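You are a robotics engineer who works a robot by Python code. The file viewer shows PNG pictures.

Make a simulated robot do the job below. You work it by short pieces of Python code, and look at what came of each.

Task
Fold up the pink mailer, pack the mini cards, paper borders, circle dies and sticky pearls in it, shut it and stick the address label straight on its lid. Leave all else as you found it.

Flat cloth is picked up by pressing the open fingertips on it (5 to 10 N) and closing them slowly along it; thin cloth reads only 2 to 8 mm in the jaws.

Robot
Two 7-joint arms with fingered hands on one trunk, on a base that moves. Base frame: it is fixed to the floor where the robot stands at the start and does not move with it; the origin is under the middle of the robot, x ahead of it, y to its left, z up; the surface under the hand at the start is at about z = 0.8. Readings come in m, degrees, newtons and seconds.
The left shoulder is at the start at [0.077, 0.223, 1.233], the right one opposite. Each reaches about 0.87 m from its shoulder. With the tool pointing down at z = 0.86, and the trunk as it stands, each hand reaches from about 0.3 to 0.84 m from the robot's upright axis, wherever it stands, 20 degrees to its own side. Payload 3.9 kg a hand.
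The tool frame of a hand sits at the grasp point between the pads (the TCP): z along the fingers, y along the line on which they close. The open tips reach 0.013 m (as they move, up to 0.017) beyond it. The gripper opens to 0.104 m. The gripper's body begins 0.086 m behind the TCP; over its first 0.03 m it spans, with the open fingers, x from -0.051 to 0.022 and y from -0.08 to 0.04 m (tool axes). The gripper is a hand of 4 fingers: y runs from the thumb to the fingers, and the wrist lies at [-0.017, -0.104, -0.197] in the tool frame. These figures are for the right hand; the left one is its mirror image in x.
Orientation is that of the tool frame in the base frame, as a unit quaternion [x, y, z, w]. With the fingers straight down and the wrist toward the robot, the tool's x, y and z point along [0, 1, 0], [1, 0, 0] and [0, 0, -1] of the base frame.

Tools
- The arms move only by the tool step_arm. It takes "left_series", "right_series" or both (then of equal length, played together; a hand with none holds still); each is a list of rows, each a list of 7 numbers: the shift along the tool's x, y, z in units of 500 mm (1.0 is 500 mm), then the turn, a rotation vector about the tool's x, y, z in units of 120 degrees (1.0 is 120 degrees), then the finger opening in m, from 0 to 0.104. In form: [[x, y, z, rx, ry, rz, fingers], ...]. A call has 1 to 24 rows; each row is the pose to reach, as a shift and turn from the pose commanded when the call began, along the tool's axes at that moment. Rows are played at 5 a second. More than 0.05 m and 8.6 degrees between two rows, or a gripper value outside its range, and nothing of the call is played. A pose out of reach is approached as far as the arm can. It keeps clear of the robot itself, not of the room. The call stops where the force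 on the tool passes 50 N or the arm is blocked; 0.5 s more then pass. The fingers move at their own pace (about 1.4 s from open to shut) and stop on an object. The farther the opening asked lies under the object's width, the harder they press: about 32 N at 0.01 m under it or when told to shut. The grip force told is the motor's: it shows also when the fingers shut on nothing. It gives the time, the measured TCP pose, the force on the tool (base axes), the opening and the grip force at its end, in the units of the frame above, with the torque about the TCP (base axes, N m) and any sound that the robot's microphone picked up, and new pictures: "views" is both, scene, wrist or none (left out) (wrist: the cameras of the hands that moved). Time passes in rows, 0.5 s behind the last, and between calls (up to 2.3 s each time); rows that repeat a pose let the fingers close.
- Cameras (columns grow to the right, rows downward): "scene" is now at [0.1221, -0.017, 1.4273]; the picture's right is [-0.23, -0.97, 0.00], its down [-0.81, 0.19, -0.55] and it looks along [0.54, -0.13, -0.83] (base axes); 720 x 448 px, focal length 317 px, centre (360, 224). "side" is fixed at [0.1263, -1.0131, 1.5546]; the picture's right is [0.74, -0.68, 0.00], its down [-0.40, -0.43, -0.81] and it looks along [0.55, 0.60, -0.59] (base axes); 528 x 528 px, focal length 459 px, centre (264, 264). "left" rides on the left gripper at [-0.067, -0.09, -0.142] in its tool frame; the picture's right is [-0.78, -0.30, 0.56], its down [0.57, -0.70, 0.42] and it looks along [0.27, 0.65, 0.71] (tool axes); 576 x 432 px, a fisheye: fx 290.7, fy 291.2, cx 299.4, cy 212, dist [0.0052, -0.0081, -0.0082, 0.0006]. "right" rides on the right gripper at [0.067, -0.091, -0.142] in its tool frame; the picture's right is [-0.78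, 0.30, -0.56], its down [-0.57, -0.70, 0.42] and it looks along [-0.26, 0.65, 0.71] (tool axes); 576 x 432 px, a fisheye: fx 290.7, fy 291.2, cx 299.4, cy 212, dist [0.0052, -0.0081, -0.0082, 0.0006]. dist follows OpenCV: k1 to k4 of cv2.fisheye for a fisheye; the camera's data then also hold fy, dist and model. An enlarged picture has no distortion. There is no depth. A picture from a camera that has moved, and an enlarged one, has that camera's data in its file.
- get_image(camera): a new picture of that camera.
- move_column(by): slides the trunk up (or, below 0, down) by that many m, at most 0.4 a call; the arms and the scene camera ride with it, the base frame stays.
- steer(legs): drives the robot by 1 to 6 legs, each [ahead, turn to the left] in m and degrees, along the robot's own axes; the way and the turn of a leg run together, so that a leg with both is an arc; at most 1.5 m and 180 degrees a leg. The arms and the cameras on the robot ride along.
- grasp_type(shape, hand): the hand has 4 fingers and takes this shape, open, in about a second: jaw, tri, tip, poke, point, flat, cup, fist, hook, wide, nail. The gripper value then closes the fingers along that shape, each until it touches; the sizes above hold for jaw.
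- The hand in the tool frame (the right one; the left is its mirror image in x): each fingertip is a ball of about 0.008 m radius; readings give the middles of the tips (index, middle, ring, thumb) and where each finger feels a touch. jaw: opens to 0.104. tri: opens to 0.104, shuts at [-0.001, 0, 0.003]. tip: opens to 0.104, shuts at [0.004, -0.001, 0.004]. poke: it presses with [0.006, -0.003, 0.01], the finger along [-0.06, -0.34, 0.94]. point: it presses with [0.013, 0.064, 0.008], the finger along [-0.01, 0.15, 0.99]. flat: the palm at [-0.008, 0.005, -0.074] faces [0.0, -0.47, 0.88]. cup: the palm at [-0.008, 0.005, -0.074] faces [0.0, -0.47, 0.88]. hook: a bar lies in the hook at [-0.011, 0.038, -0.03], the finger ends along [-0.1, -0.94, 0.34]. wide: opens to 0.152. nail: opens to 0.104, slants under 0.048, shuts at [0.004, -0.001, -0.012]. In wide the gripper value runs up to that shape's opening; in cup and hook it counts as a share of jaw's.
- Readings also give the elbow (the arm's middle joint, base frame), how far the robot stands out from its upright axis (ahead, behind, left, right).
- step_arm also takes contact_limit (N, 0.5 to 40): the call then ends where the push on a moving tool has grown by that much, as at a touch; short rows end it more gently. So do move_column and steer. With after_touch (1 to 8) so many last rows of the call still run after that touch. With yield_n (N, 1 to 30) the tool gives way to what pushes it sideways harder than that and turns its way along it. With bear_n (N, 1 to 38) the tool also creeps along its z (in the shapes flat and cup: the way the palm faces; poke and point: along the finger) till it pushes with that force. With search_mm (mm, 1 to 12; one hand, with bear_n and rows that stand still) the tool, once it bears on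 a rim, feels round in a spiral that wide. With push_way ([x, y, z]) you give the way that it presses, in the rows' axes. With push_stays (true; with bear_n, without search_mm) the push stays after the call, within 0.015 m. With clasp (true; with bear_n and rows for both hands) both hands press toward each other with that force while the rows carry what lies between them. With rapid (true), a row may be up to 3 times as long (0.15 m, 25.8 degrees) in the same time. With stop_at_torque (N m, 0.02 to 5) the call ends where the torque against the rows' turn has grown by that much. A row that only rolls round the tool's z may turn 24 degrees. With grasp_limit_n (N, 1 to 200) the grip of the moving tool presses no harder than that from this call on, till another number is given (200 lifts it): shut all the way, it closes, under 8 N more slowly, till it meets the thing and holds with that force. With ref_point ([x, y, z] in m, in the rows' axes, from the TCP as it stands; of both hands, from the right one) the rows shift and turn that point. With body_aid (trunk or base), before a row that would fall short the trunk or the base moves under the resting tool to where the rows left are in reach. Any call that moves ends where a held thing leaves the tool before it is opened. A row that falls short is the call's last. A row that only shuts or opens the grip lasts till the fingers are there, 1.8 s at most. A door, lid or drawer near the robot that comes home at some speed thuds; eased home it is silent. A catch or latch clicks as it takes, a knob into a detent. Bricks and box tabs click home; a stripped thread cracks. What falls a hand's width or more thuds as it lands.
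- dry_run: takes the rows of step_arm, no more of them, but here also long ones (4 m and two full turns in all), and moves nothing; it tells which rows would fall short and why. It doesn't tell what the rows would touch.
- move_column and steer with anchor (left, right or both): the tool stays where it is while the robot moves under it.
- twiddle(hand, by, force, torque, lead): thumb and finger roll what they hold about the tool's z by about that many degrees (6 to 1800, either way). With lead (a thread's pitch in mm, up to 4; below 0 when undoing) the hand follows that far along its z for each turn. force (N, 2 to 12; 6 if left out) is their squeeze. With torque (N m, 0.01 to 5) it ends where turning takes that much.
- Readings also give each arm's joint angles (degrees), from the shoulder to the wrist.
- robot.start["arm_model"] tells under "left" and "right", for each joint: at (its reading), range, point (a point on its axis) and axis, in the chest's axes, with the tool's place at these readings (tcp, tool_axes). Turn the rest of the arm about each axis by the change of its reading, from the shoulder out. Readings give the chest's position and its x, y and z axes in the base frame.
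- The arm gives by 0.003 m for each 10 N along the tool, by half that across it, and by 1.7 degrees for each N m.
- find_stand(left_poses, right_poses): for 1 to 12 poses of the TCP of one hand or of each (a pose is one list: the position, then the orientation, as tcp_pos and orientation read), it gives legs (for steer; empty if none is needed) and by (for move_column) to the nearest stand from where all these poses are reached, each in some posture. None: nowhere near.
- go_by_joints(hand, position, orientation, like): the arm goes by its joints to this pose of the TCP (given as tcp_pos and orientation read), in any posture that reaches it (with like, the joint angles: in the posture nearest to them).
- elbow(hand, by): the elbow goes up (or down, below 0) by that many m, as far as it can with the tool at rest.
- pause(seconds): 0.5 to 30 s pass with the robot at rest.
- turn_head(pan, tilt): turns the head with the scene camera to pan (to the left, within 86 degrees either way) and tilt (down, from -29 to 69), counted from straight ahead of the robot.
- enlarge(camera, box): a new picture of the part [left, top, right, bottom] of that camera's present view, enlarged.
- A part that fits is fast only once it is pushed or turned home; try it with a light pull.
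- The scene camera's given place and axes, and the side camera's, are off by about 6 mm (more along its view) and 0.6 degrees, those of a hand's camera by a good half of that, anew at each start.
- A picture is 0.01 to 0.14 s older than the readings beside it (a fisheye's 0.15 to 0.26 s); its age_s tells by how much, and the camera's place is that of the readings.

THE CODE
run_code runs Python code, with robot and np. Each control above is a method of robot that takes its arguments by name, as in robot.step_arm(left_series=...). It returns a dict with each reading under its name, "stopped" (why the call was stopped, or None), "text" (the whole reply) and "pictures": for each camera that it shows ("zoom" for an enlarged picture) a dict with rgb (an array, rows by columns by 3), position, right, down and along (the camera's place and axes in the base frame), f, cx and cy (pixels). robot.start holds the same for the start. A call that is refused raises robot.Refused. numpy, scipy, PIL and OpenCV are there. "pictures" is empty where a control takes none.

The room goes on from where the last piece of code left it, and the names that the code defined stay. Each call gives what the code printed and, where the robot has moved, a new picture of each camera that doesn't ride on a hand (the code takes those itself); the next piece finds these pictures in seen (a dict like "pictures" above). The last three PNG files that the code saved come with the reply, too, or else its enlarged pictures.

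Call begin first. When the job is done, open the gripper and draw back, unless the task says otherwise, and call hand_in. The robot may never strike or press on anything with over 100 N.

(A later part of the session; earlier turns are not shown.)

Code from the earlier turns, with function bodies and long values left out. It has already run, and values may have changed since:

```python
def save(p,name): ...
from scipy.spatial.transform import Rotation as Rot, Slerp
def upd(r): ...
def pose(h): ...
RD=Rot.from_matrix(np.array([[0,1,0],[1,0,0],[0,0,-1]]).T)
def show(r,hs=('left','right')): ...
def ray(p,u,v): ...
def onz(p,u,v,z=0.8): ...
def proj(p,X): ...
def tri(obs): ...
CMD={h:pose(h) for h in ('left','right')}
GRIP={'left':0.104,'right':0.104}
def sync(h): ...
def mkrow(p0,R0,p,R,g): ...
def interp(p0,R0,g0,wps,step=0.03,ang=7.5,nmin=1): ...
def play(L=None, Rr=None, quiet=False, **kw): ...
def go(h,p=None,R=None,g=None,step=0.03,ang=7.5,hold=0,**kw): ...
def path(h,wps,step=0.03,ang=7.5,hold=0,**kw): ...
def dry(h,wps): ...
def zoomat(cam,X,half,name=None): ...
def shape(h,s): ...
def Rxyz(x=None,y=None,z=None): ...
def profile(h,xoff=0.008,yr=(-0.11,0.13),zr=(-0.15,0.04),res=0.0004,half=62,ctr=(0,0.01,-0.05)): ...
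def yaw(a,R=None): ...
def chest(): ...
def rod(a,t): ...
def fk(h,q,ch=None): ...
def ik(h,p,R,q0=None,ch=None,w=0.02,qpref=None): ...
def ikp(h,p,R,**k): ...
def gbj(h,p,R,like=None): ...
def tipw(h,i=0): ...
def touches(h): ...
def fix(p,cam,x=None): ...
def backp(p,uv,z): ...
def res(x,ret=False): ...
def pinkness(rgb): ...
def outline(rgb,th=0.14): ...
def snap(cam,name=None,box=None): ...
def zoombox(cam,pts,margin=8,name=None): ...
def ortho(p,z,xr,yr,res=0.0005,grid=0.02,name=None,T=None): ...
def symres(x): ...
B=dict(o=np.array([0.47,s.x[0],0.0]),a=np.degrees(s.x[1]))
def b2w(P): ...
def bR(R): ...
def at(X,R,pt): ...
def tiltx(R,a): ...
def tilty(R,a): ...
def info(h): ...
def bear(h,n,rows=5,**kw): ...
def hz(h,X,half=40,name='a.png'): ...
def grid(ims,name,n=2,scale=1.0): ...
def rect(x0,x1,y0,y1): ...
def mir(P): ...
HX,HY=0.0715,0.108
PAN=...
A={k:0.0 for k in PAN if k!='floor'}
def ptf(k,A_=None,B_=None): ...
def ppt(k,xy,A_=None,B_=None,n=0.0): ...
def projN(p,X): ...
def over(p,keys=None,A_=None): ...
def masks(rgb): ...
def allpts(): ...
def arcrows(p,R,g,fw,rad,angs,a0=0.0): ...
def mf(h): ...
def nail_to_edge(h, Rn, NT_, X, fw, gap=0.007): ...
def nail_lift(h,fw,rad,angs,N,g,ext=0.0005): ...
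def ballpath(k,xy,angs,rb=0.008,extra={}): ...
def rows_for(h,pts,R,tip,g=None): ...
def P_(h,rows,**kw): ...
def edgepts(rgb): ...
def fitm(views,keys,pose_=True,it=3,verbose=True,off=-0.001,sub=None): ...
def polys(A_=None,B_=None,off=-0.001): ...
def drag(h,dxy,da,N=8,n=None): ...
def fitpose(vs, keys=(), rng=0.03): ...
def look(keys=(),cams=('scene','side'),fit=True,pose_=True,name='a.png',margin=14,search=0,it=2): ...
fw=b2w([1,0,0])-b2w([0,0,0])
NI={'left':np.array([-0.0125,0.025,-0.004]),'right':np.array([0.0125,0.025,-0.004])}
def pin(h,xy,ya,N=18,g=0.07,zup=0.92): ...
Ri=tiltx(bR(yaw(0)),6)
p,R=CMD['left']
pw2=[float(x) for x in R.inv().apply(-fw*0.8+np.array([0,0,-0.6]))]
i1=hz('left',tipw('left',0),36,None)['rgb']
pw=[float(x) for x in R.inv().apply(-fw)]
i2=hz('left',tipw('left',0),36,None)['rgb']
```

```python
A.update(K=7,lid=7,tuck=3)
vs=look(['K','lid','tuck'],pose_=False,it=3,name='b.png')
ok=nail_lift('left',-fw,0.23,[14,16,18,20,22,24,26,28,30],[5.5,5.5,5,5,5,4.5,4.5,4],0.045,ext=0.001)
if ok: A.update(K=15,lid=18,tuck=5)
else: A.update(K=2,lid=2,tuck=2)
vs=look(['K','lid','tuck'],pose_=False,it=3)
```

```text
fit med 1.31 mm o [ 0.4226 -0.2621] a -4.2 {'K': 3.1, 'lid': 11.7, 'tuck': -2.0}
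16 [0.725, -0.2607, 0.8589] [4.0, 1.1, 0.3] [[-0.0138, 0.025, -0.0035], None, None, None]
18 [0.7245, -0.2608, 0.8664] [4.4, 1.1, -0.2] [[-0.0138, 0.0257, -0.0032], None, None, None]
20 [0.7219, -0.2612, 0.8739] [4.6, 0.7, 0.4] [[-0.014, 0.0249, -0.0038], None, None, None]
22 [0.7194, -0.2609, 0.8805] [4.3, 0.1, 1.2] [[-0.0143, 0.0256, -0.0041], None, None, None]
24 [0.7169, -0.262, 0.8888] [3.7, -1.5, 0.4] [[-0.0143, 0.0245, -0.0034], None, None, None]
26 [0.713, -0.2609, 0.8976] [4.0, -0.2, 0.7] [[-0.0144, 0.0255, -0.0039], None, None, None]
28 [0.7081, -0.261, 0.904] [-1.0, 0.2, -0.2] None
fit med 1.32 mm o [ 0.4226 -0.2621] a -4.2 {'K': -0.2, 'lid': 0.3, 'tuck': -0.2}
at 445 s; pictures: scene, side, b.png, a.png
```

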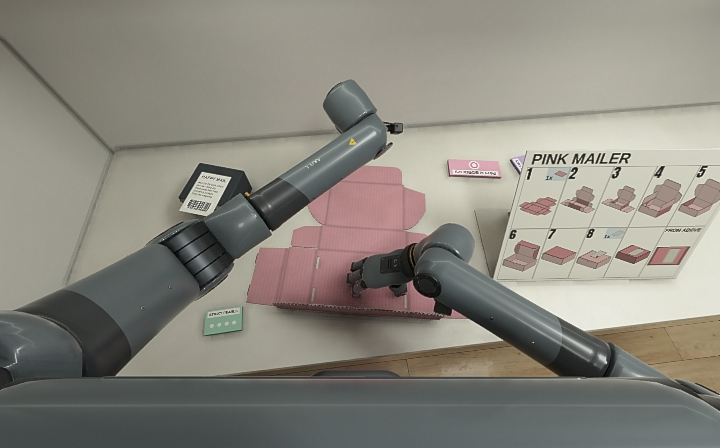

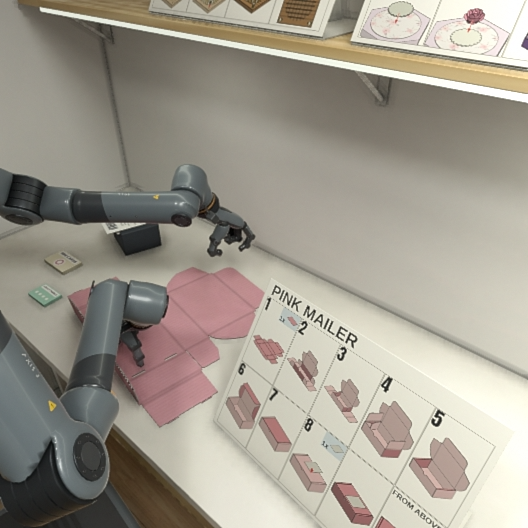

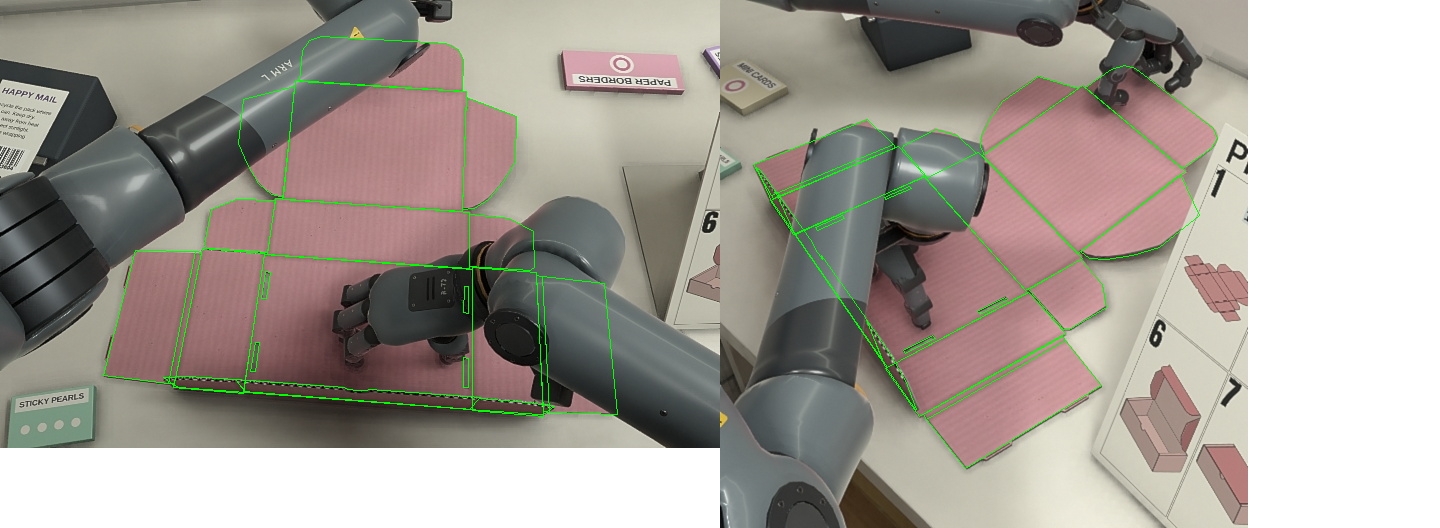

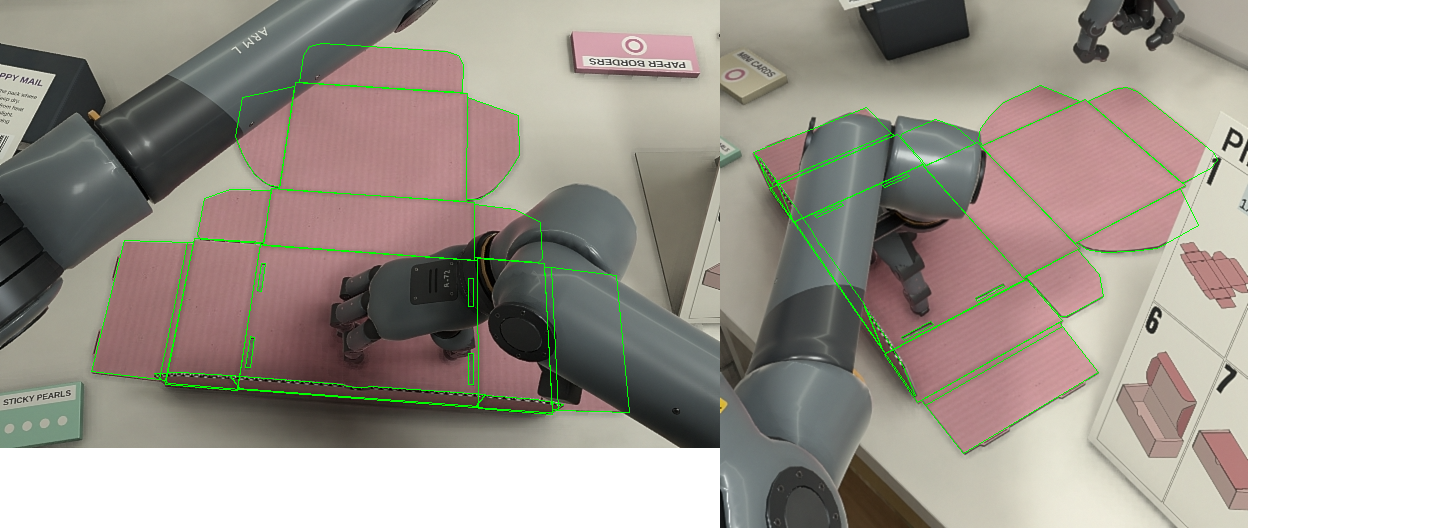

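```python
A.update(K=0,lid=0,tuck=0)
go('left',[0.66,-0.15,0.98],bR(RD),quiet=True)
shape('left','hook')
r=go('left',g=0.104,hold=4,quiet=True); print(r['left_opening'],r['left_fingertips'])
ims=[zoomat('side',pose('left')[0]+[0,0,0.05],50)['rgb'],zoomat('left',pose('left')[0]+[0.02,0,0.03],130)['rgb']]
grid(ims,'a.png')
for tl in (0,10,20):
    Rg=tiltx(bR(RD),tl)
    print(tl,dry('right',[(b2w([-0.03,-0.04,0.92]),bR(yaw(90))),(b2w([-0.073,-0.035,0.92]),Rg),(b2w([-0.073,-0.035,0.84]),Rg)]))
    ikp('right',b2w([-0.073,-0.035,0.84]),Rg)
```

```text
left hook 0.04 [[-0.0108, 0.0351, -0.015], [0.0107, 0.0399, -0.0085], [0.0338, 0.0339, -0.0143], [-0.0498, 0.0477, -0.0415]]
0.0398 [[-0.0101, 0.0333, -0.016], [0.0109, 0.039, -0.01], [0.0331, 0.0315, -0.0152], [-0.0498, 0.0477, -0.0415]]
0 every row is in reach
right fingertips at the last pose, as now bent (base frame): [[0.39, -0.284, 0.827], [0.39, -0.306, 0.827], [0.388, -0.328, 0.831], [0.304, -0.288, 0.829]]
right q [-22.  25. -63. 122. -42. -73.  68.] err 0.000 0.0 margin 22 elbow [ 0.024 -0.567  1.038] wrist [ 0.242 -0.301  1.037]
10 every row is in reach
right fingertips at the last pose, as now bent (base frame): [[0.389, -0.284, 0.82], [0.389, -0.306, 0.819], [0.387, -0.327, 0.824], [0.305, -0.288, 0.836]]
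right q [-22.  19. -58. 123. -30. -80.  58.] err 0.000 0.0 margin 21 elbow [ 0.029 -0.541  1.028] wrist [ 0.277 -0.303  1.052]
20 every row is in reach
right fingertips at the last pose, as now bent (base frame): [[0.386, -0.283, 0.813], [0.386, -0.305, 0.812], [0.385, -0.327, 0.816], [0.306, -0.288, 0.843]]
right q [-19.  15. -54. 123. -19. -89.  52.] err 0.000 0.0 margin 21 elbow [ 0.048 -0.522  1.018] wrist [ 0.315 -0.306  1.06 ]
at 449 s; pictures: scene, side, a.png
```

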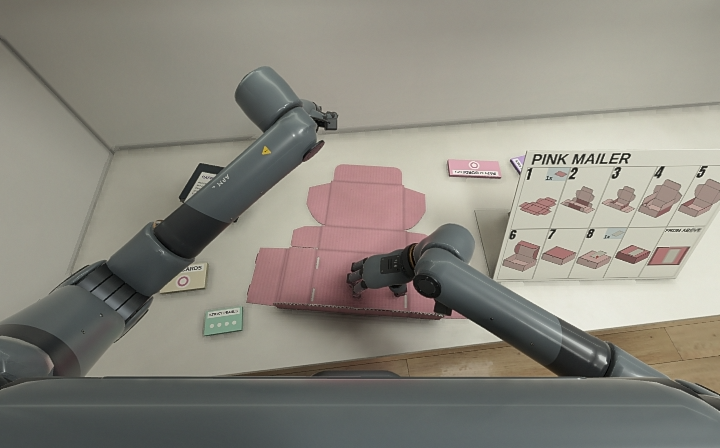

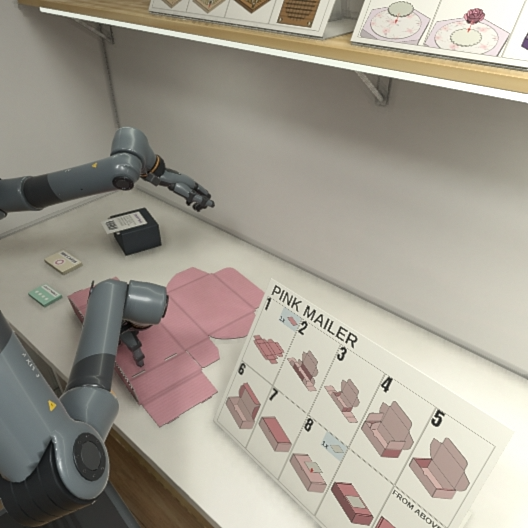

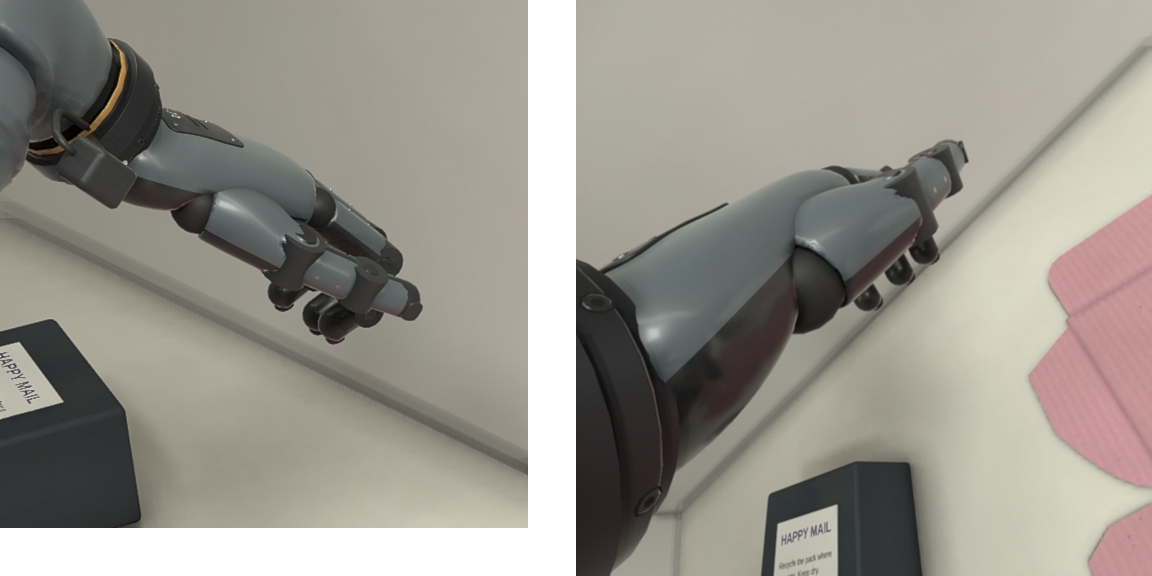

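```python
p,R=CMD['right']; go('right',p+[0.003,0,0.02],quiet=True); go('right',b2w([-0.03,-0.04,0.92]),quiet=True)
Rg=tiltx(bR(RD),8)
go('right',b2w([-0.075,-0.035,0.92]),Rg,g=0.05)
vs=look(['F'],name=None)
Xg=ppt('F',(-HX-0.04,-0.035),n=-0.0012); print(Xg)
go('right',Xg+[0,0,0.07],Rg,quiet=True)
go('right',Xg+[0,0,0.003],Rg,step=0.01,contact_limit=4,hold=1); info('right')
r=go('right',g=0.0,hold=3,grasp_limit_n=15); info('right')
vs=look(['F'])
```

```text
t 454.2 stopped: None
  right p [0.3461, -0.2912, 0.9117] q [0.732, 0.677, -0.05, -0.052] F [-0.7, 0.4, 0.4] open 0.0494 grip 0.1
fit med 1.12 mm o [ 0.422  -0.2612] a -4.1 {'F': 85.5}
[ 0.3439 -0.2908  0.8428]
t 458.1 stopped: None
  right p [0.3441, -0.2895, 0.8375] q [0.732, 0.678, -0.05, -0.052] F [-0.4, -0.5, 0.1] open 0.0494 grip 0.1
right tcp [ 0.3441 -0.2895  0.8375] F [-0.4, -0.5, 0.1] mean None open 0.0494 touch None
   tips w [[0.3752, -0.2821, 0.8288], [0.3752, -0.303, 0.8291], [0.375, -0.3236, 0.8325], [0.3096, -0.2876, 0.8388]] q [-28.0, 15.5, -56.3, 121.7, -36.1, -75.2, 54.5]
t 461.1 stopped: None
  right p [0.344, -0.2894, 0.8377] q [0.732, 0.678, -0.05, -0.05] F [-1.2, 0.5, 0.6] open 0.0 grip 15.0
right tcp [ 0.344  -0.2894  0.8377] F [-1.2, 0.5, 0.6] mean [0.23, 0.06, -0.01] open 0.0 touch [[0.0072, 0.0, 0.0042], [-0.011, -0.0025, 0.0045], [-0.0301, -0.0014, 0.0021], [-0.0004, -0.0048, 0.0017]]
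   tips w [[0.3475, -0.2825, 0.8332], [0.3477, -0.3004, 0.8343], [0.3442, -0.3192, 0.8366], [0.3329, -0.2892, 0.8356]] q [-28.0, 15.6, -56.3, 121.7, -36.1, -75.1, 54.5]
fit med 1.08 mm o [ 0.4158 -0.2639] a -5.5 {'F': 88.1}
at 461 s; pictures: scene, side, a.png
```

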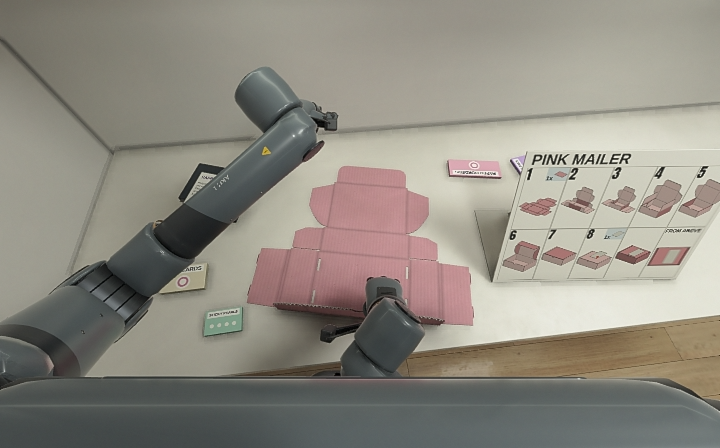

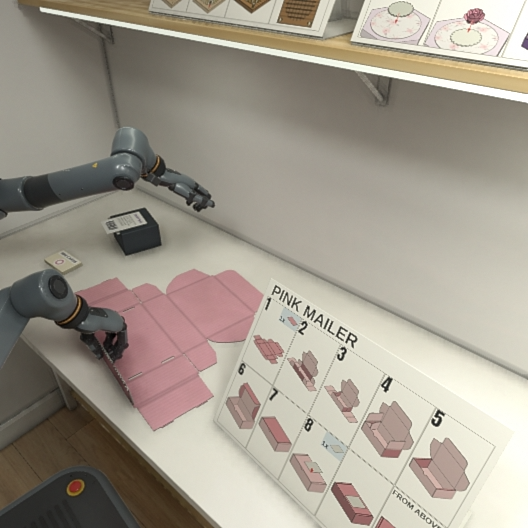

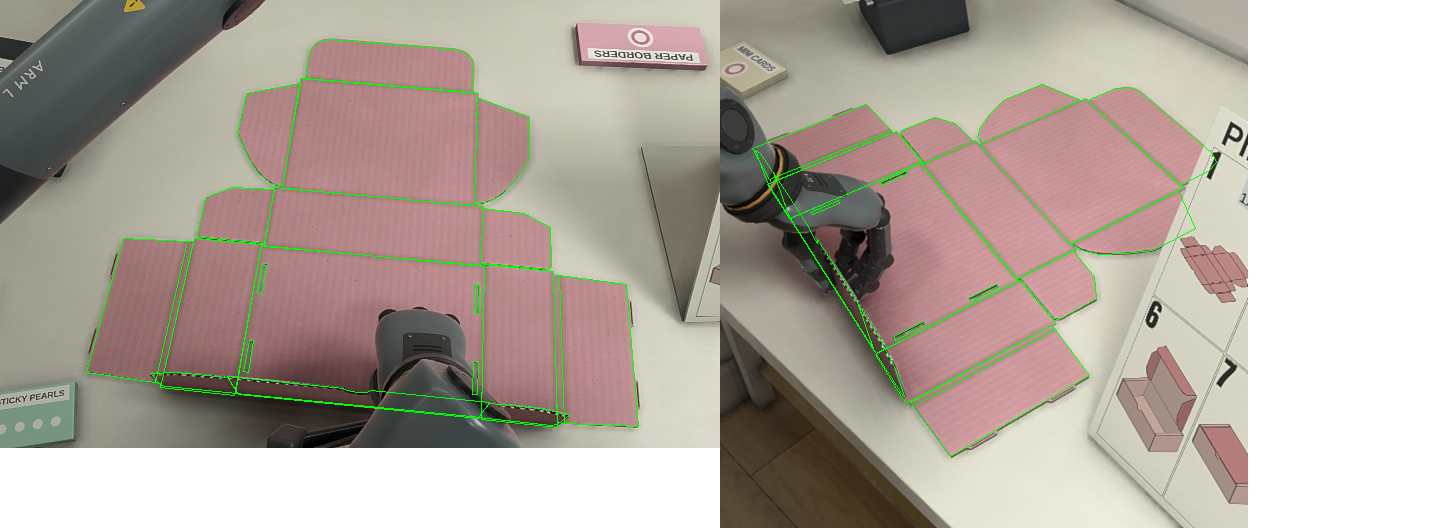

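```python
def rot_rows(h,c,axis,deg,n,g=None,shift=(0,0,0),start=None):
    p,R=start or CMD[h]; rows=[]
    for t in np.linspace(0,1,n+1)[1:]:
        Q=Rot.from_rotvec(np.array(axis)*np.radians(deg*t)); rows.append((Q.apply(p-c)+c+np.array(shift)*t,Q*R,GRIP[h] if g is None else g))
    return rows
fw=b2w([1,0,0])-b2w([0,0,0]); lf=b2w([0,1,0])-b2w([0,0,0]); up=np.array([0,0,1.])
P0r=CMD['right']
rowsUp=rot_rows('right',b2w([0,-0.244,0.801]),fw,14,12,shift=(0,0,0.004))
r=play(Rr=rowsUp+[rowsUp[-1]]*2); info('right')
z1_=zoombox('scene',allpts(),25); z2_=zoombox('side',allpts(),25); z3_=zoombox('left',[b2w([0.34,0.12,0.86]),b2w([0.34,-0.12,0.8]),b2w([0.1,0.17,0.86]),b2w([0.1,-0.15,0.8])],10)
grid([z1_['rgb'],z2_['rgb'],z3_['rgb']],'a.png')
```

```text
t 464.1 stopped: None
  right p [0.3419, -0.307, 0.8908] q [0.721, 0.679, 0.041, -0.133] F [-0.1, 0.0, -0.2] open 0.0 grip 15.5
right tcp [ 0.3419 -0.307   0.8908] F [-0.1, 0.0, -0.2] mean [0.03, 0.5, -0.1] open 0.0 touch [[0.0072, -0.0013, 0.0049], [-0.0109, -0.0014, 0.0031], [-0.0279, -0.0042, 0.0003], [0.0, -0.0054, 0.0025]]
   tips w [[0.3455, -0.2992, 0.8882], [0.3443, -0.3169, 0.8844], [0.3413, -0.3365, 0.8837], [0.3316, -0.3052, 0.8885]] q [-34.2, 23.3, -50.5, 137.7, -22.9, -68.3, 51.7]
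at 464 s; pictures: scene, side, a.png
```

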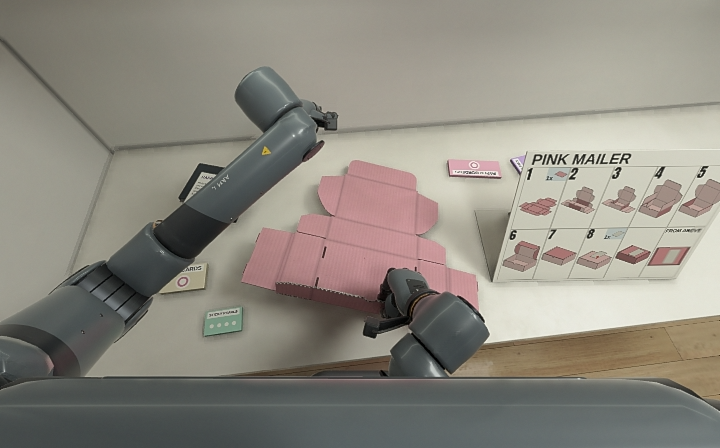

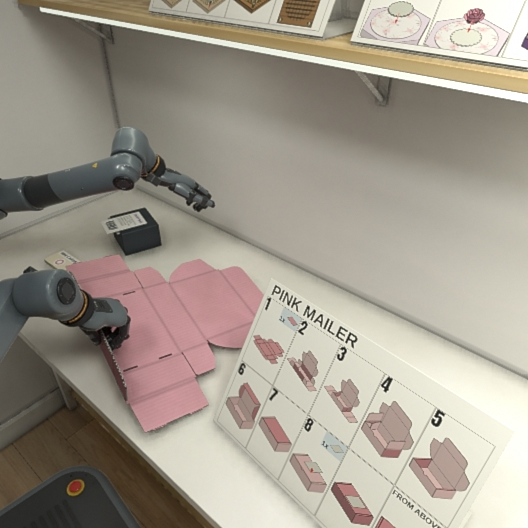

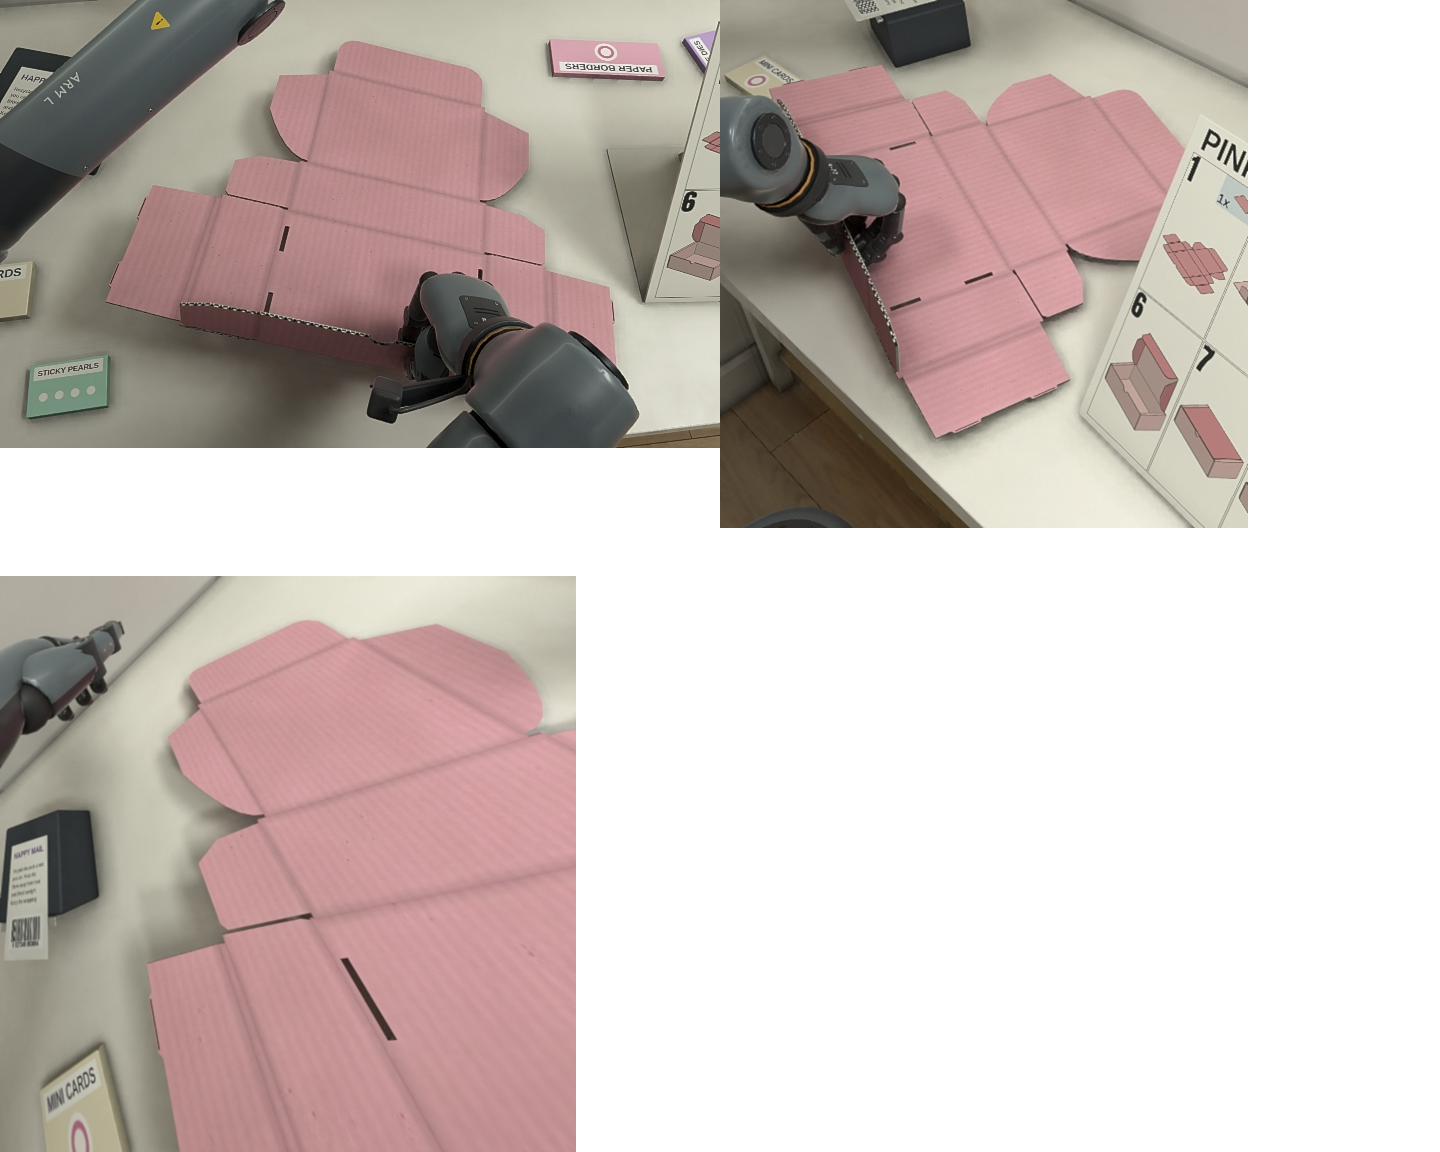

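```python
def ptf(k,A_=None,B_=None):
    A_=A_ or A; B_=B_ or B
    par,h,ax,poly=PAN[k]
    if par is None:
        R=rod(np.array([0,0,1.]),np.radians(B_['a']))
        if A_.get('roll') or A_.get('pitch'): R=R@rod(np.array([1.,0,0]),np.radians(A_['roll']))@rod(np.array([0,1.,0]),np.radians(A_['pitch']))
        return R,np.array([B_['o'][0],B_['o'][1],0.803+A_.get('dz',0)/1000])
    R,t=ptf(par,A_,B_); Ri=rod(np.array([ax[0],ax[1],0.]),np.radians(A_[k])); h=np.array([h[0],h[1],0.])
    return R@Ri,R@(h-Ri@h)+t
Bflat=dict(o=B['o'].copy(),a=B['a'])
A.update(roll=14,pitch=4,dz=58)
B['o']=B['o']+[0,-0.007,0]
vs=[z1_,z2_,z3_]
fitm(vs,['roll','pitch','dz','F','K','lid'],it=3)
grid([over(v) for v in vs],'a.png')
for y in (0.07,0.04,0.0,-0.07): print(y,ppt('tuck',(0.334,y)))
print(ppt('dL',(0.249,0.153)),ppt('IL',(0,0.243)))
```

```text
fit med 1.51 mm o [ 0.4117 -0.2726] a -9.5 {'roll': 8.4, 'pitch': 6.5, 'dz': 50.1, 'F': 91.9, 'K': -0.7, 'lid': 1.9}
0.07 [ 0.7516 -0.254   0.8296]
0.04 [ 0.7467 -0.2833  0.8253]
0.0 [ 0.7402 -0.3223  0.8195]
-0.07 [ 0.7288 -0.3906  0.8093]
[ 0.6814 -0.1602  0.8493] [ 0.4512 -0.0354  0.8884]
at 464 s; pictures: a.png
```

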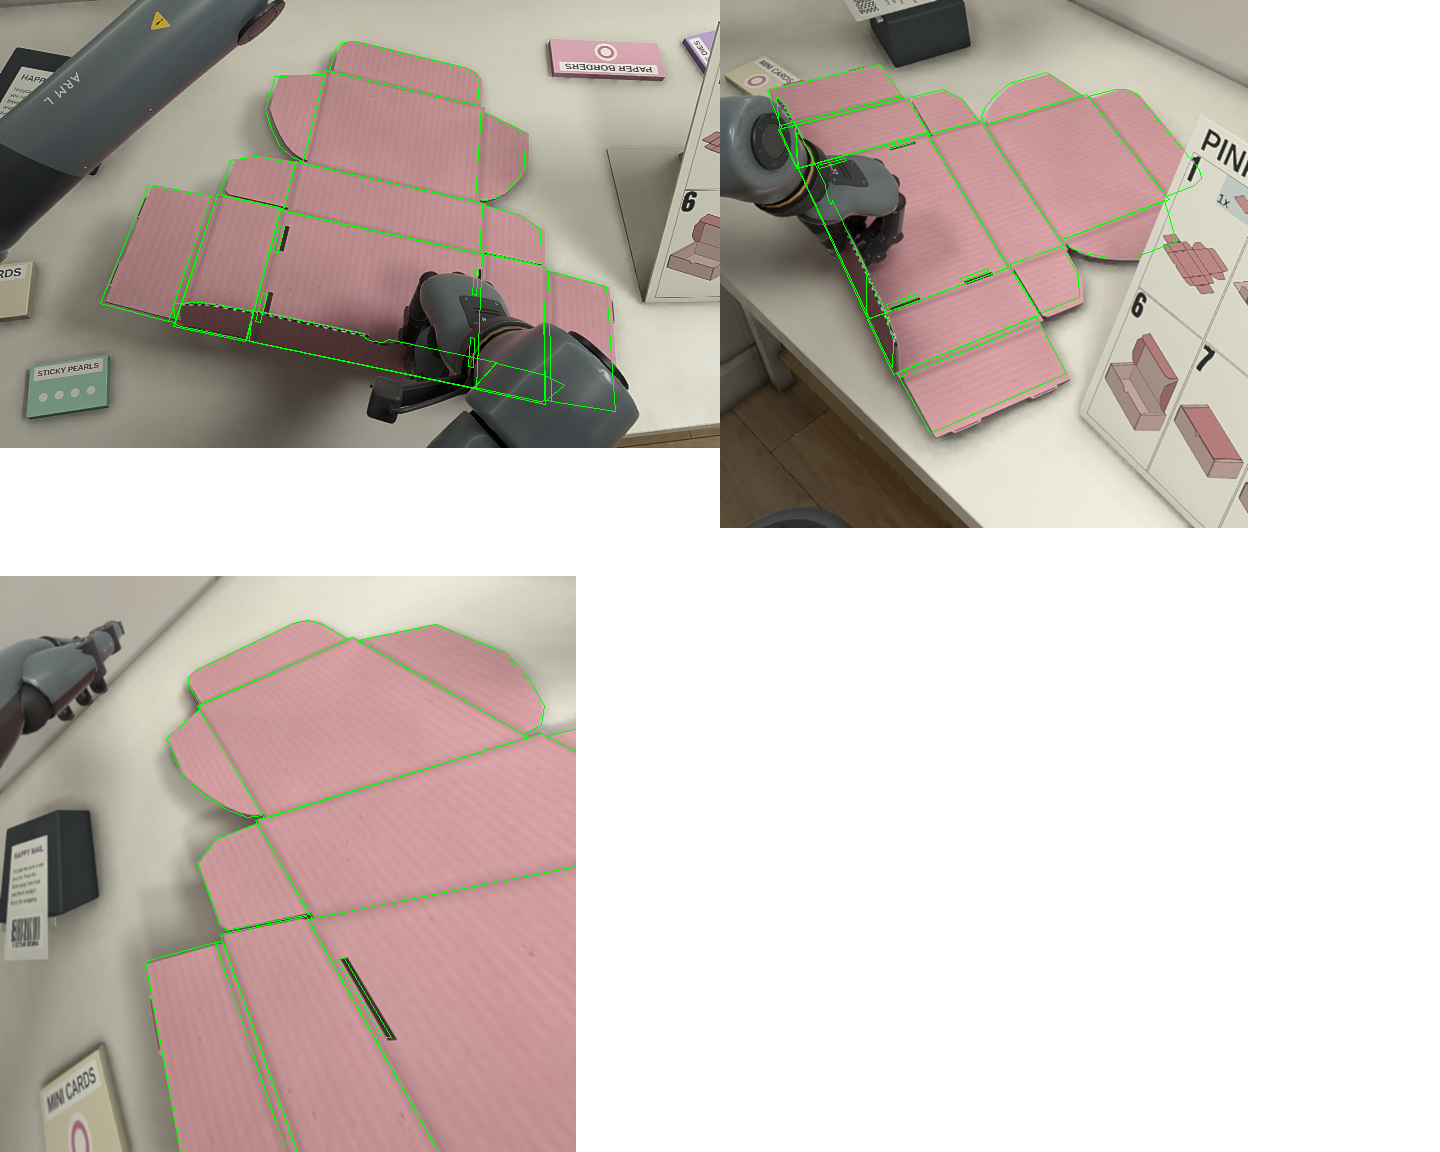

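```python
r=upd(robot.move_column(by=0.03,anchor='right')); sync('left'); 
r=go('right',g=0.0,hold=2,grasp_limit_n=30,quiet=True)
p,R=CMD['right']; Pmid=CMD['right']
rowsUp2=rot_rows('right',p,fw,9,8,shift=(0,0,0.022))
R2=rowsUp2[-1][1]; p2=rowsUp2[-1][0]
rowsUp2+=[(p2,tiltx(R2,-a),0.0) for a in (2.5,5,7.5)]
r=play(Rr=rowsUp2+[rowsUp2[-1]]*2); info('right')
A.update(roll=17,pitch=5,dz=70)
def look3(keys,cams=('scene','side','left'),it=3,name='a.png',pts=None):
    vs=[zoombox(c,allpts() if c in('scene','side') or pts is None else pts,22) for c in cams]
    fitm(vs,keys,it=it); fitm(vs,keys,it=2)
    if name: grid([over(v) for v in vs],name)
    return vs
vs=look3(['roll','pitch','dz','F','K','lid'],pts=polys()['lid'].tolist()+polys()['tuck'].tolist()+polys()['dL'].tolist()+polys()['eKL'].tolist())
for y in (0.07,0.04,0.0,-0.07): print(y,ppt('tuck',(0.334,y)))
```

```text
t 468.6 stopped: None
  right p [0.342, -0.3059, 0.9123] q [0.719, 0.666, 0.142, -0.137] F [-0.4, 0.3, -0.4] open 0.0 grip 30.4
right tcp [ 0.342  -0.3059  0.9123] F [-0.4, 0.3, -0.4] mean [0.28, 0.01, -0.25] open 0.0 touch [[0.0084, 0.0005, 0.0041], [-0.0113, -0.0019, 0.0028], [-0.029, -0.0037, -0.0002], [-0.0004, -0.0038, 0.0032]]
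   tips w [[0.3462, -0.298, 0.9114], [0.3442, -0.3151, 0.9058], [0.3414, -0.334, 0.9009], [0.3336, -0.3042, 0.909]] q [-43.9, 25.2, -46.4, 136.3, -25.6, -46.8, 55.4]
fit med 1.55 mm o [ 0.4143 -0.2724] a -11.1 {'roll': 15.9, 'pitch': 8.9, 'dz': 77.0, 'F': 87.9, 'K': -1.3, 'lid': 3.4}
fit med 1.55 mm o [ 0.4143 -0.2724] a -11.1 {'roll': 15.9, 'pitch': 8.9, 'dz': 77.0, 'F': 87.9, 'K': -1.3, 'lid': 3.4}
0.07 [ 0.7542 -0.2578  0.8551]
0.04 [ 0.7487 -0.2861  0.8469]
0.0 [ 0.7413 -0.3239  0.8359]
-0.07 [ 0.7283 -0.3899  0.8168]
at 469 s; pictures: scene, side, a.png
```

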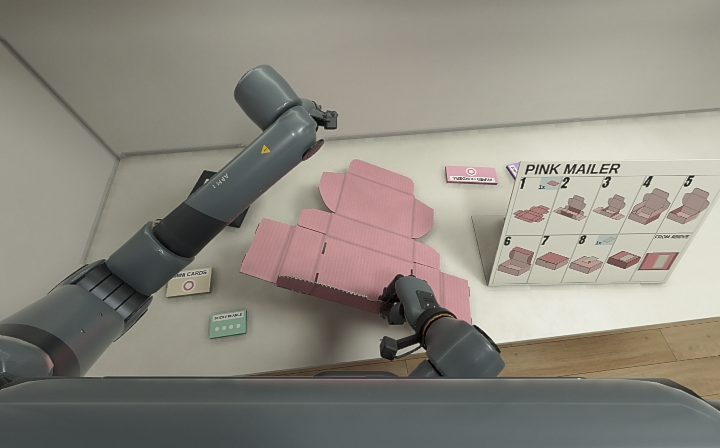

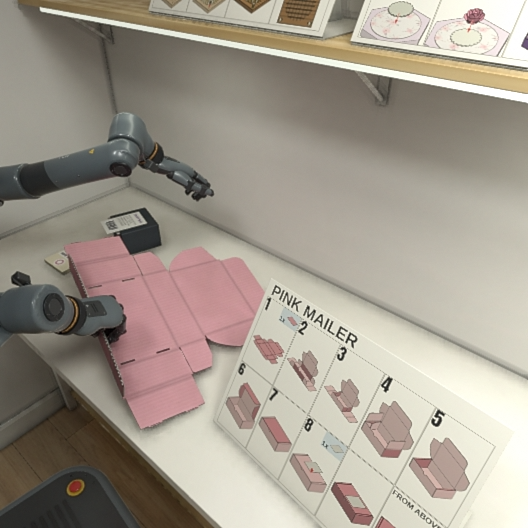

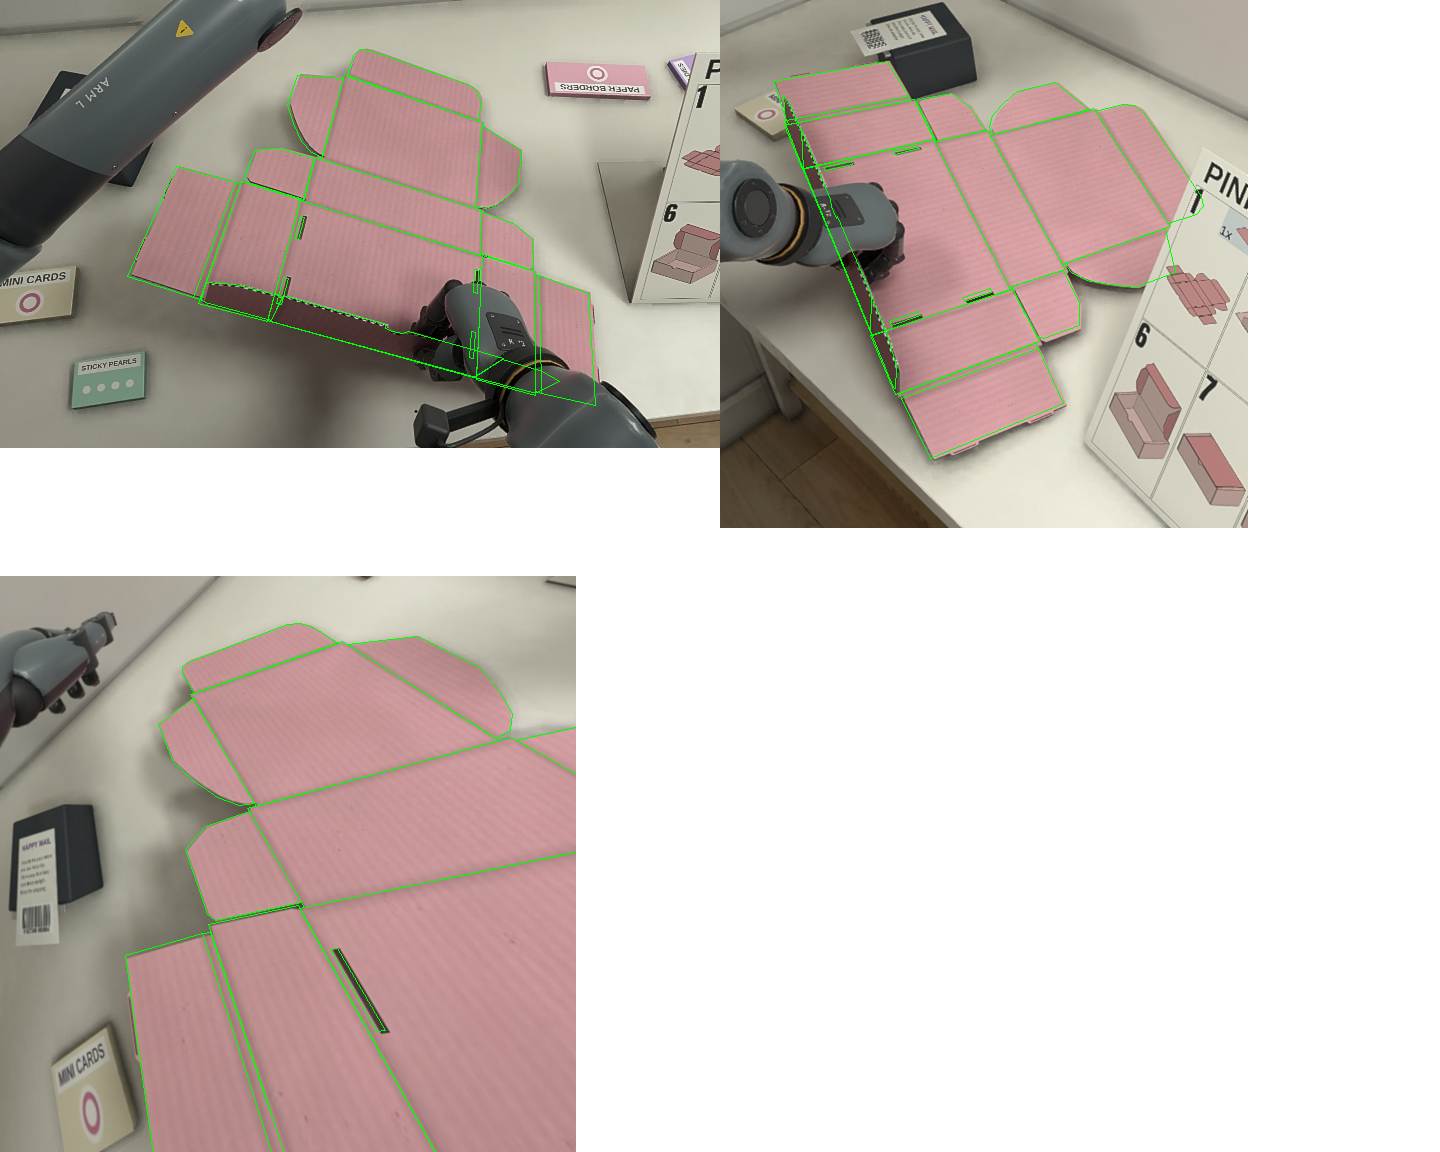

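```python
Rh=tiltx(yaw(-10),5); HI=np.array([-0.0101,0.0333,-0.016])
E=ppt('tuck',(0.334,0.03)); fwh=Rot.from_euler('z',-10,degrees=True).apply([1,0,0]); print(E)
ball=E+np.array([0,0,-0.0025-0.005-0.008])
p_out=at(ball+fwh*0.02,Rh,HI); p_in=at(ball-fwh*0.011,Rh,HI); print(p_out,p_in)
ikp('left',p_out,Rh); print(dry('left',[(p_out+[0,0,0.08],Rh),(p_out,Rh),(p_in,Rh)]))
go('left',p_out+[0,0,0.08],Rh); go('left',p_out,Rh,step=0.01,contact_limit=3,hold=1); info('left')
i1=zoomat('left',E,70)['rgb']; i2=zoomat('side',E,44)['rgb']
grid([i1,i2],'a.png')
```

```text
[ 0.7468 -0.2955  0.8441]
[ 0.7342 -0.2831  0.8156] [ 0.7037 -0.2777  0.8156]
left q [ 58.   4. -83.  37.  40. -39.  59.] err 0.000 0.0 margin 27 elbow [ 0.384 -0.078  1.168] wrist [ 0.652 -0.251  1.02 ]
every row is in reach
left fingertips at the last pose, as now bent (base frame): [[0.735, -0.294, 0.83], [0.742, -0.274, 0.823], [0.741, -0.251, 0.829], [0.744, -0.336, 0.854]]
t 471.2 stopped: None
  left p [0.7313, -0.284, 0.8969] q [0.767, 0.64, -0.025, -0.032] F [0.3, 0.1, -0.1] open 0.0398 grip 0.0
t 475.1 stopped: None
  left p [0.733, -0.2838, 0.816] q [0.767, 0.641, -0.025, -0.032] F [-0.4, 0.3, -0.2] open 0.0398 grip 0.1
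left tcp [ 0.733  -0.2838  0.816 ] F [-0.4, 0.3, -0.2] mean None open 0.0398 touch None
   tips w [[0.7651, -0.2999, 0.8292], [0.774, -0.2801, 0.8228], [0.771, -0.2571, 0.8287], [0.7742, -0.342, 0.8534]] q [51.1, -1.5, -59.2, 32.7, 22.4, -41.6, 47.5]
at 475 s; pictures: scene, side, a.png
```

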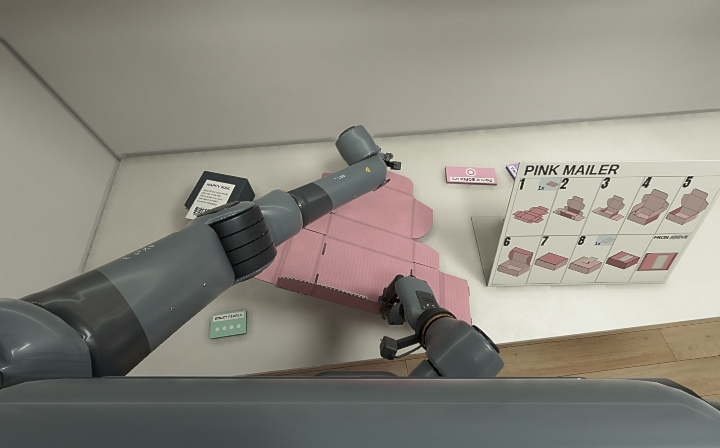

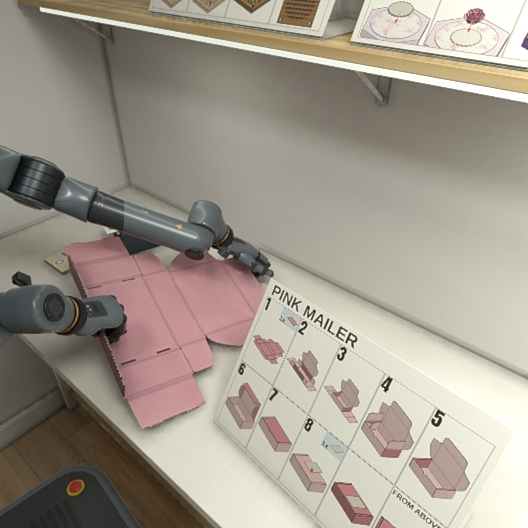

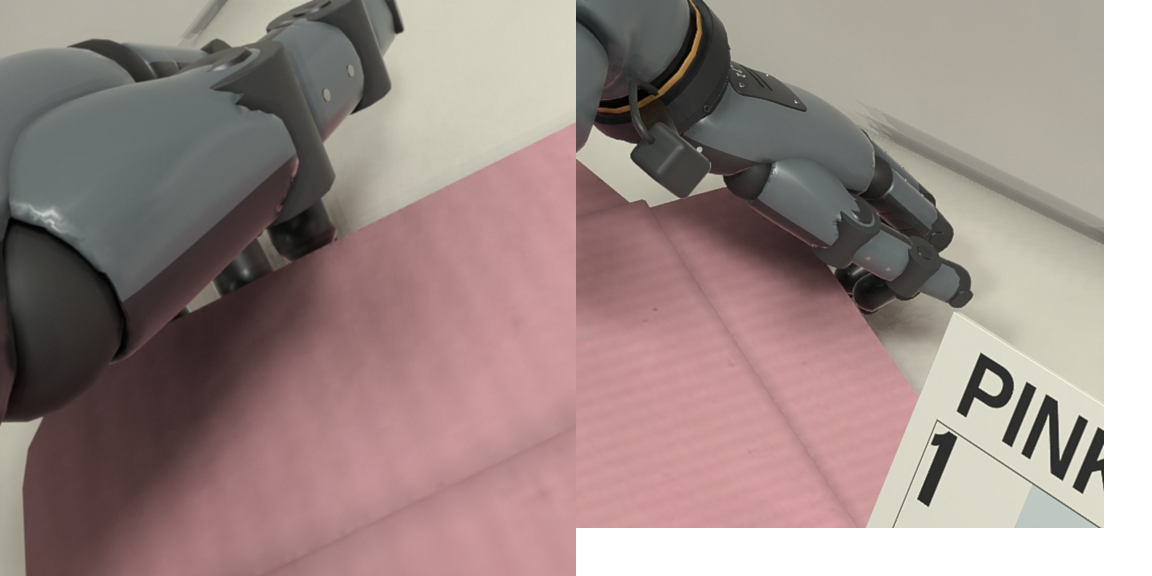

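```python
r=go('left',p_in,Rh,step=0.005,contact_limit=2.5); info('left')
p,R=CMD['left']
r=go('left',p+[0.001,0,0.025],step=0.006,hold=1); info('left')
i1=zoomat('side',E+[0,0,0.02],44)['rgb']
pr,Rr_=P0r
Rt=Rot.from_rotvec(fw*np.radians(6))*Rr_
rr=interp(*CMD['right'],0.0,[(pr+[0,0,0.003],Rt,0.0)],step=0.006,ang=2)
pl,Rl=CMD['left']
ll=interp(pl,Rl,GRIP['left'],[(pl+[0.004,0.02,0.0],tiltx(yaw(-7),5),None)],nmin=len(rr))
r=play(L=ll,Rr=rr); info('left'); info('right')
B.update(o=Bflat['o'].copy(),a=Bflat['a']-1); A.update(roll=0,pitch=0,dz=2,K=6,lid=8,tuck=2)
vs=look3(['roll','pitch','dz','F','K','lid'],cams=('scene','side'))
grid([i1,zoomat('side',E+[0,0.02,0.02],44)['rgb']],'b.png')
```

```text
t 477.0 stopped: None
  left p [0.7029, -0.2786, 0.815] q [0.767, 0.64, -0.025, -0.033] F [1.3, -0.1, 0.2] open 0.0398 grip 0.0
left tcp [ 0.7029 -0.2786  0.815 ] F [1.3, -0.1, 0.2] mean None open 0.0398 touch [[-0.0133, 0.0443, -0.027], None, None, None]
   tips w [[0.7369, -0.296, 0.8284], [0.7439, -0.275, 0.8218], [0.7409, -0.2519, 0.8277], [0.7441, -0.3369, 0.8522]] q [43.1, 5.3, -58.2, 50.1, 15.4, -48.8, 51.4]
t 478.4 stopped: None
  left p [0.7044, -0.2773, 0.8408] q [0.766, 0.642, -0.027, -0.033] F [2.1, 0.6, -0.1] open 0.0398 grip 0.0
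left tcp [ 0.7044 -0.2773  0.8408] F [2.1, 0.6, -0.1] mean None open 0.0398 touch [[-0.013, 0.0433, -0.0286], None, None, None]
   tips w [[0.7366, -0.2928, 0.8544], [0.7454, -0.2735, 0.8475], [0.7424, -0.2504, 0.8533], [0.746, -0.3353, 0.878]] q [42.9, 7.4, -56.5, 56.2, 15.9, -53.5, 50.4]
t 481.6 stopped: None
  left p [0.708, -0.2599, 0.8417] q [0.751, 0.659, -0.026, -0.032] F [-0.2, -0.1, 0.0] open 0.0398 grip 0.0
  right p [0.3447, -0.2895, 0.8394] q [0.729, 0.679, -0.013, -0.088] F [0.5, 0.5, 0.0] open 0.0 grip 30.2
left tcp [ 0.708  -0.2599  0.8417] F [-0.2, -0.1, 0.0] mean None open 0.0398 touch [[-0.0109, 0.0373, -0.025], None, None, None]
   tips w [[0.7408, -0.2741, 0.8547], [0.7488, -0.2543, 0.8485], [0.7447, -0.2314, 0.8544], [0.752, -0.316, 0.879]] q [41.6, 9.2, -55.3, 58.0, 14.7, -54.4, 51.8]
right tcp [ 0.3447 -0.2895  0.8394] F [0.5, 0.5, 0.0] mean None open 0.0 touch [[0.0063, -0.0009, 0.0045], [-0.0112, -0.0022, 0.0028], [-0.029, -0.0024, 0.0004], [0.0004, -0.0045, 0.0018]]
   tips w [[0.3477, -0.282, 0.8358], [0.347, -0.2995, 0.8344], [0.3446, -0.3197, 0.8359], [0.3351, -0.2886, 0.8375]] q [-32.6, 14.8, -51.4, 119.5, -32.6, -63.9, 53.2]
fit med 1.37 mm o [ 0.4128 -0.263 ] a -6.6 {'roll': 1.5, 'pitch': -2.3, 'dz': 9.6, 'F': 96.6, 'K': 5.4, 'lid': 3.2}
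fit med 1.37 mm o [ 0.4128 -0.263 ] a -6.6 {'roll': 1.5, 'pitch': -2.3, 'dz': 9.6, 'F': 96.6, 'K': 5.4, 'lid': 3.2}
at 482 s; pictures: scene, side, a.png, b.png
```

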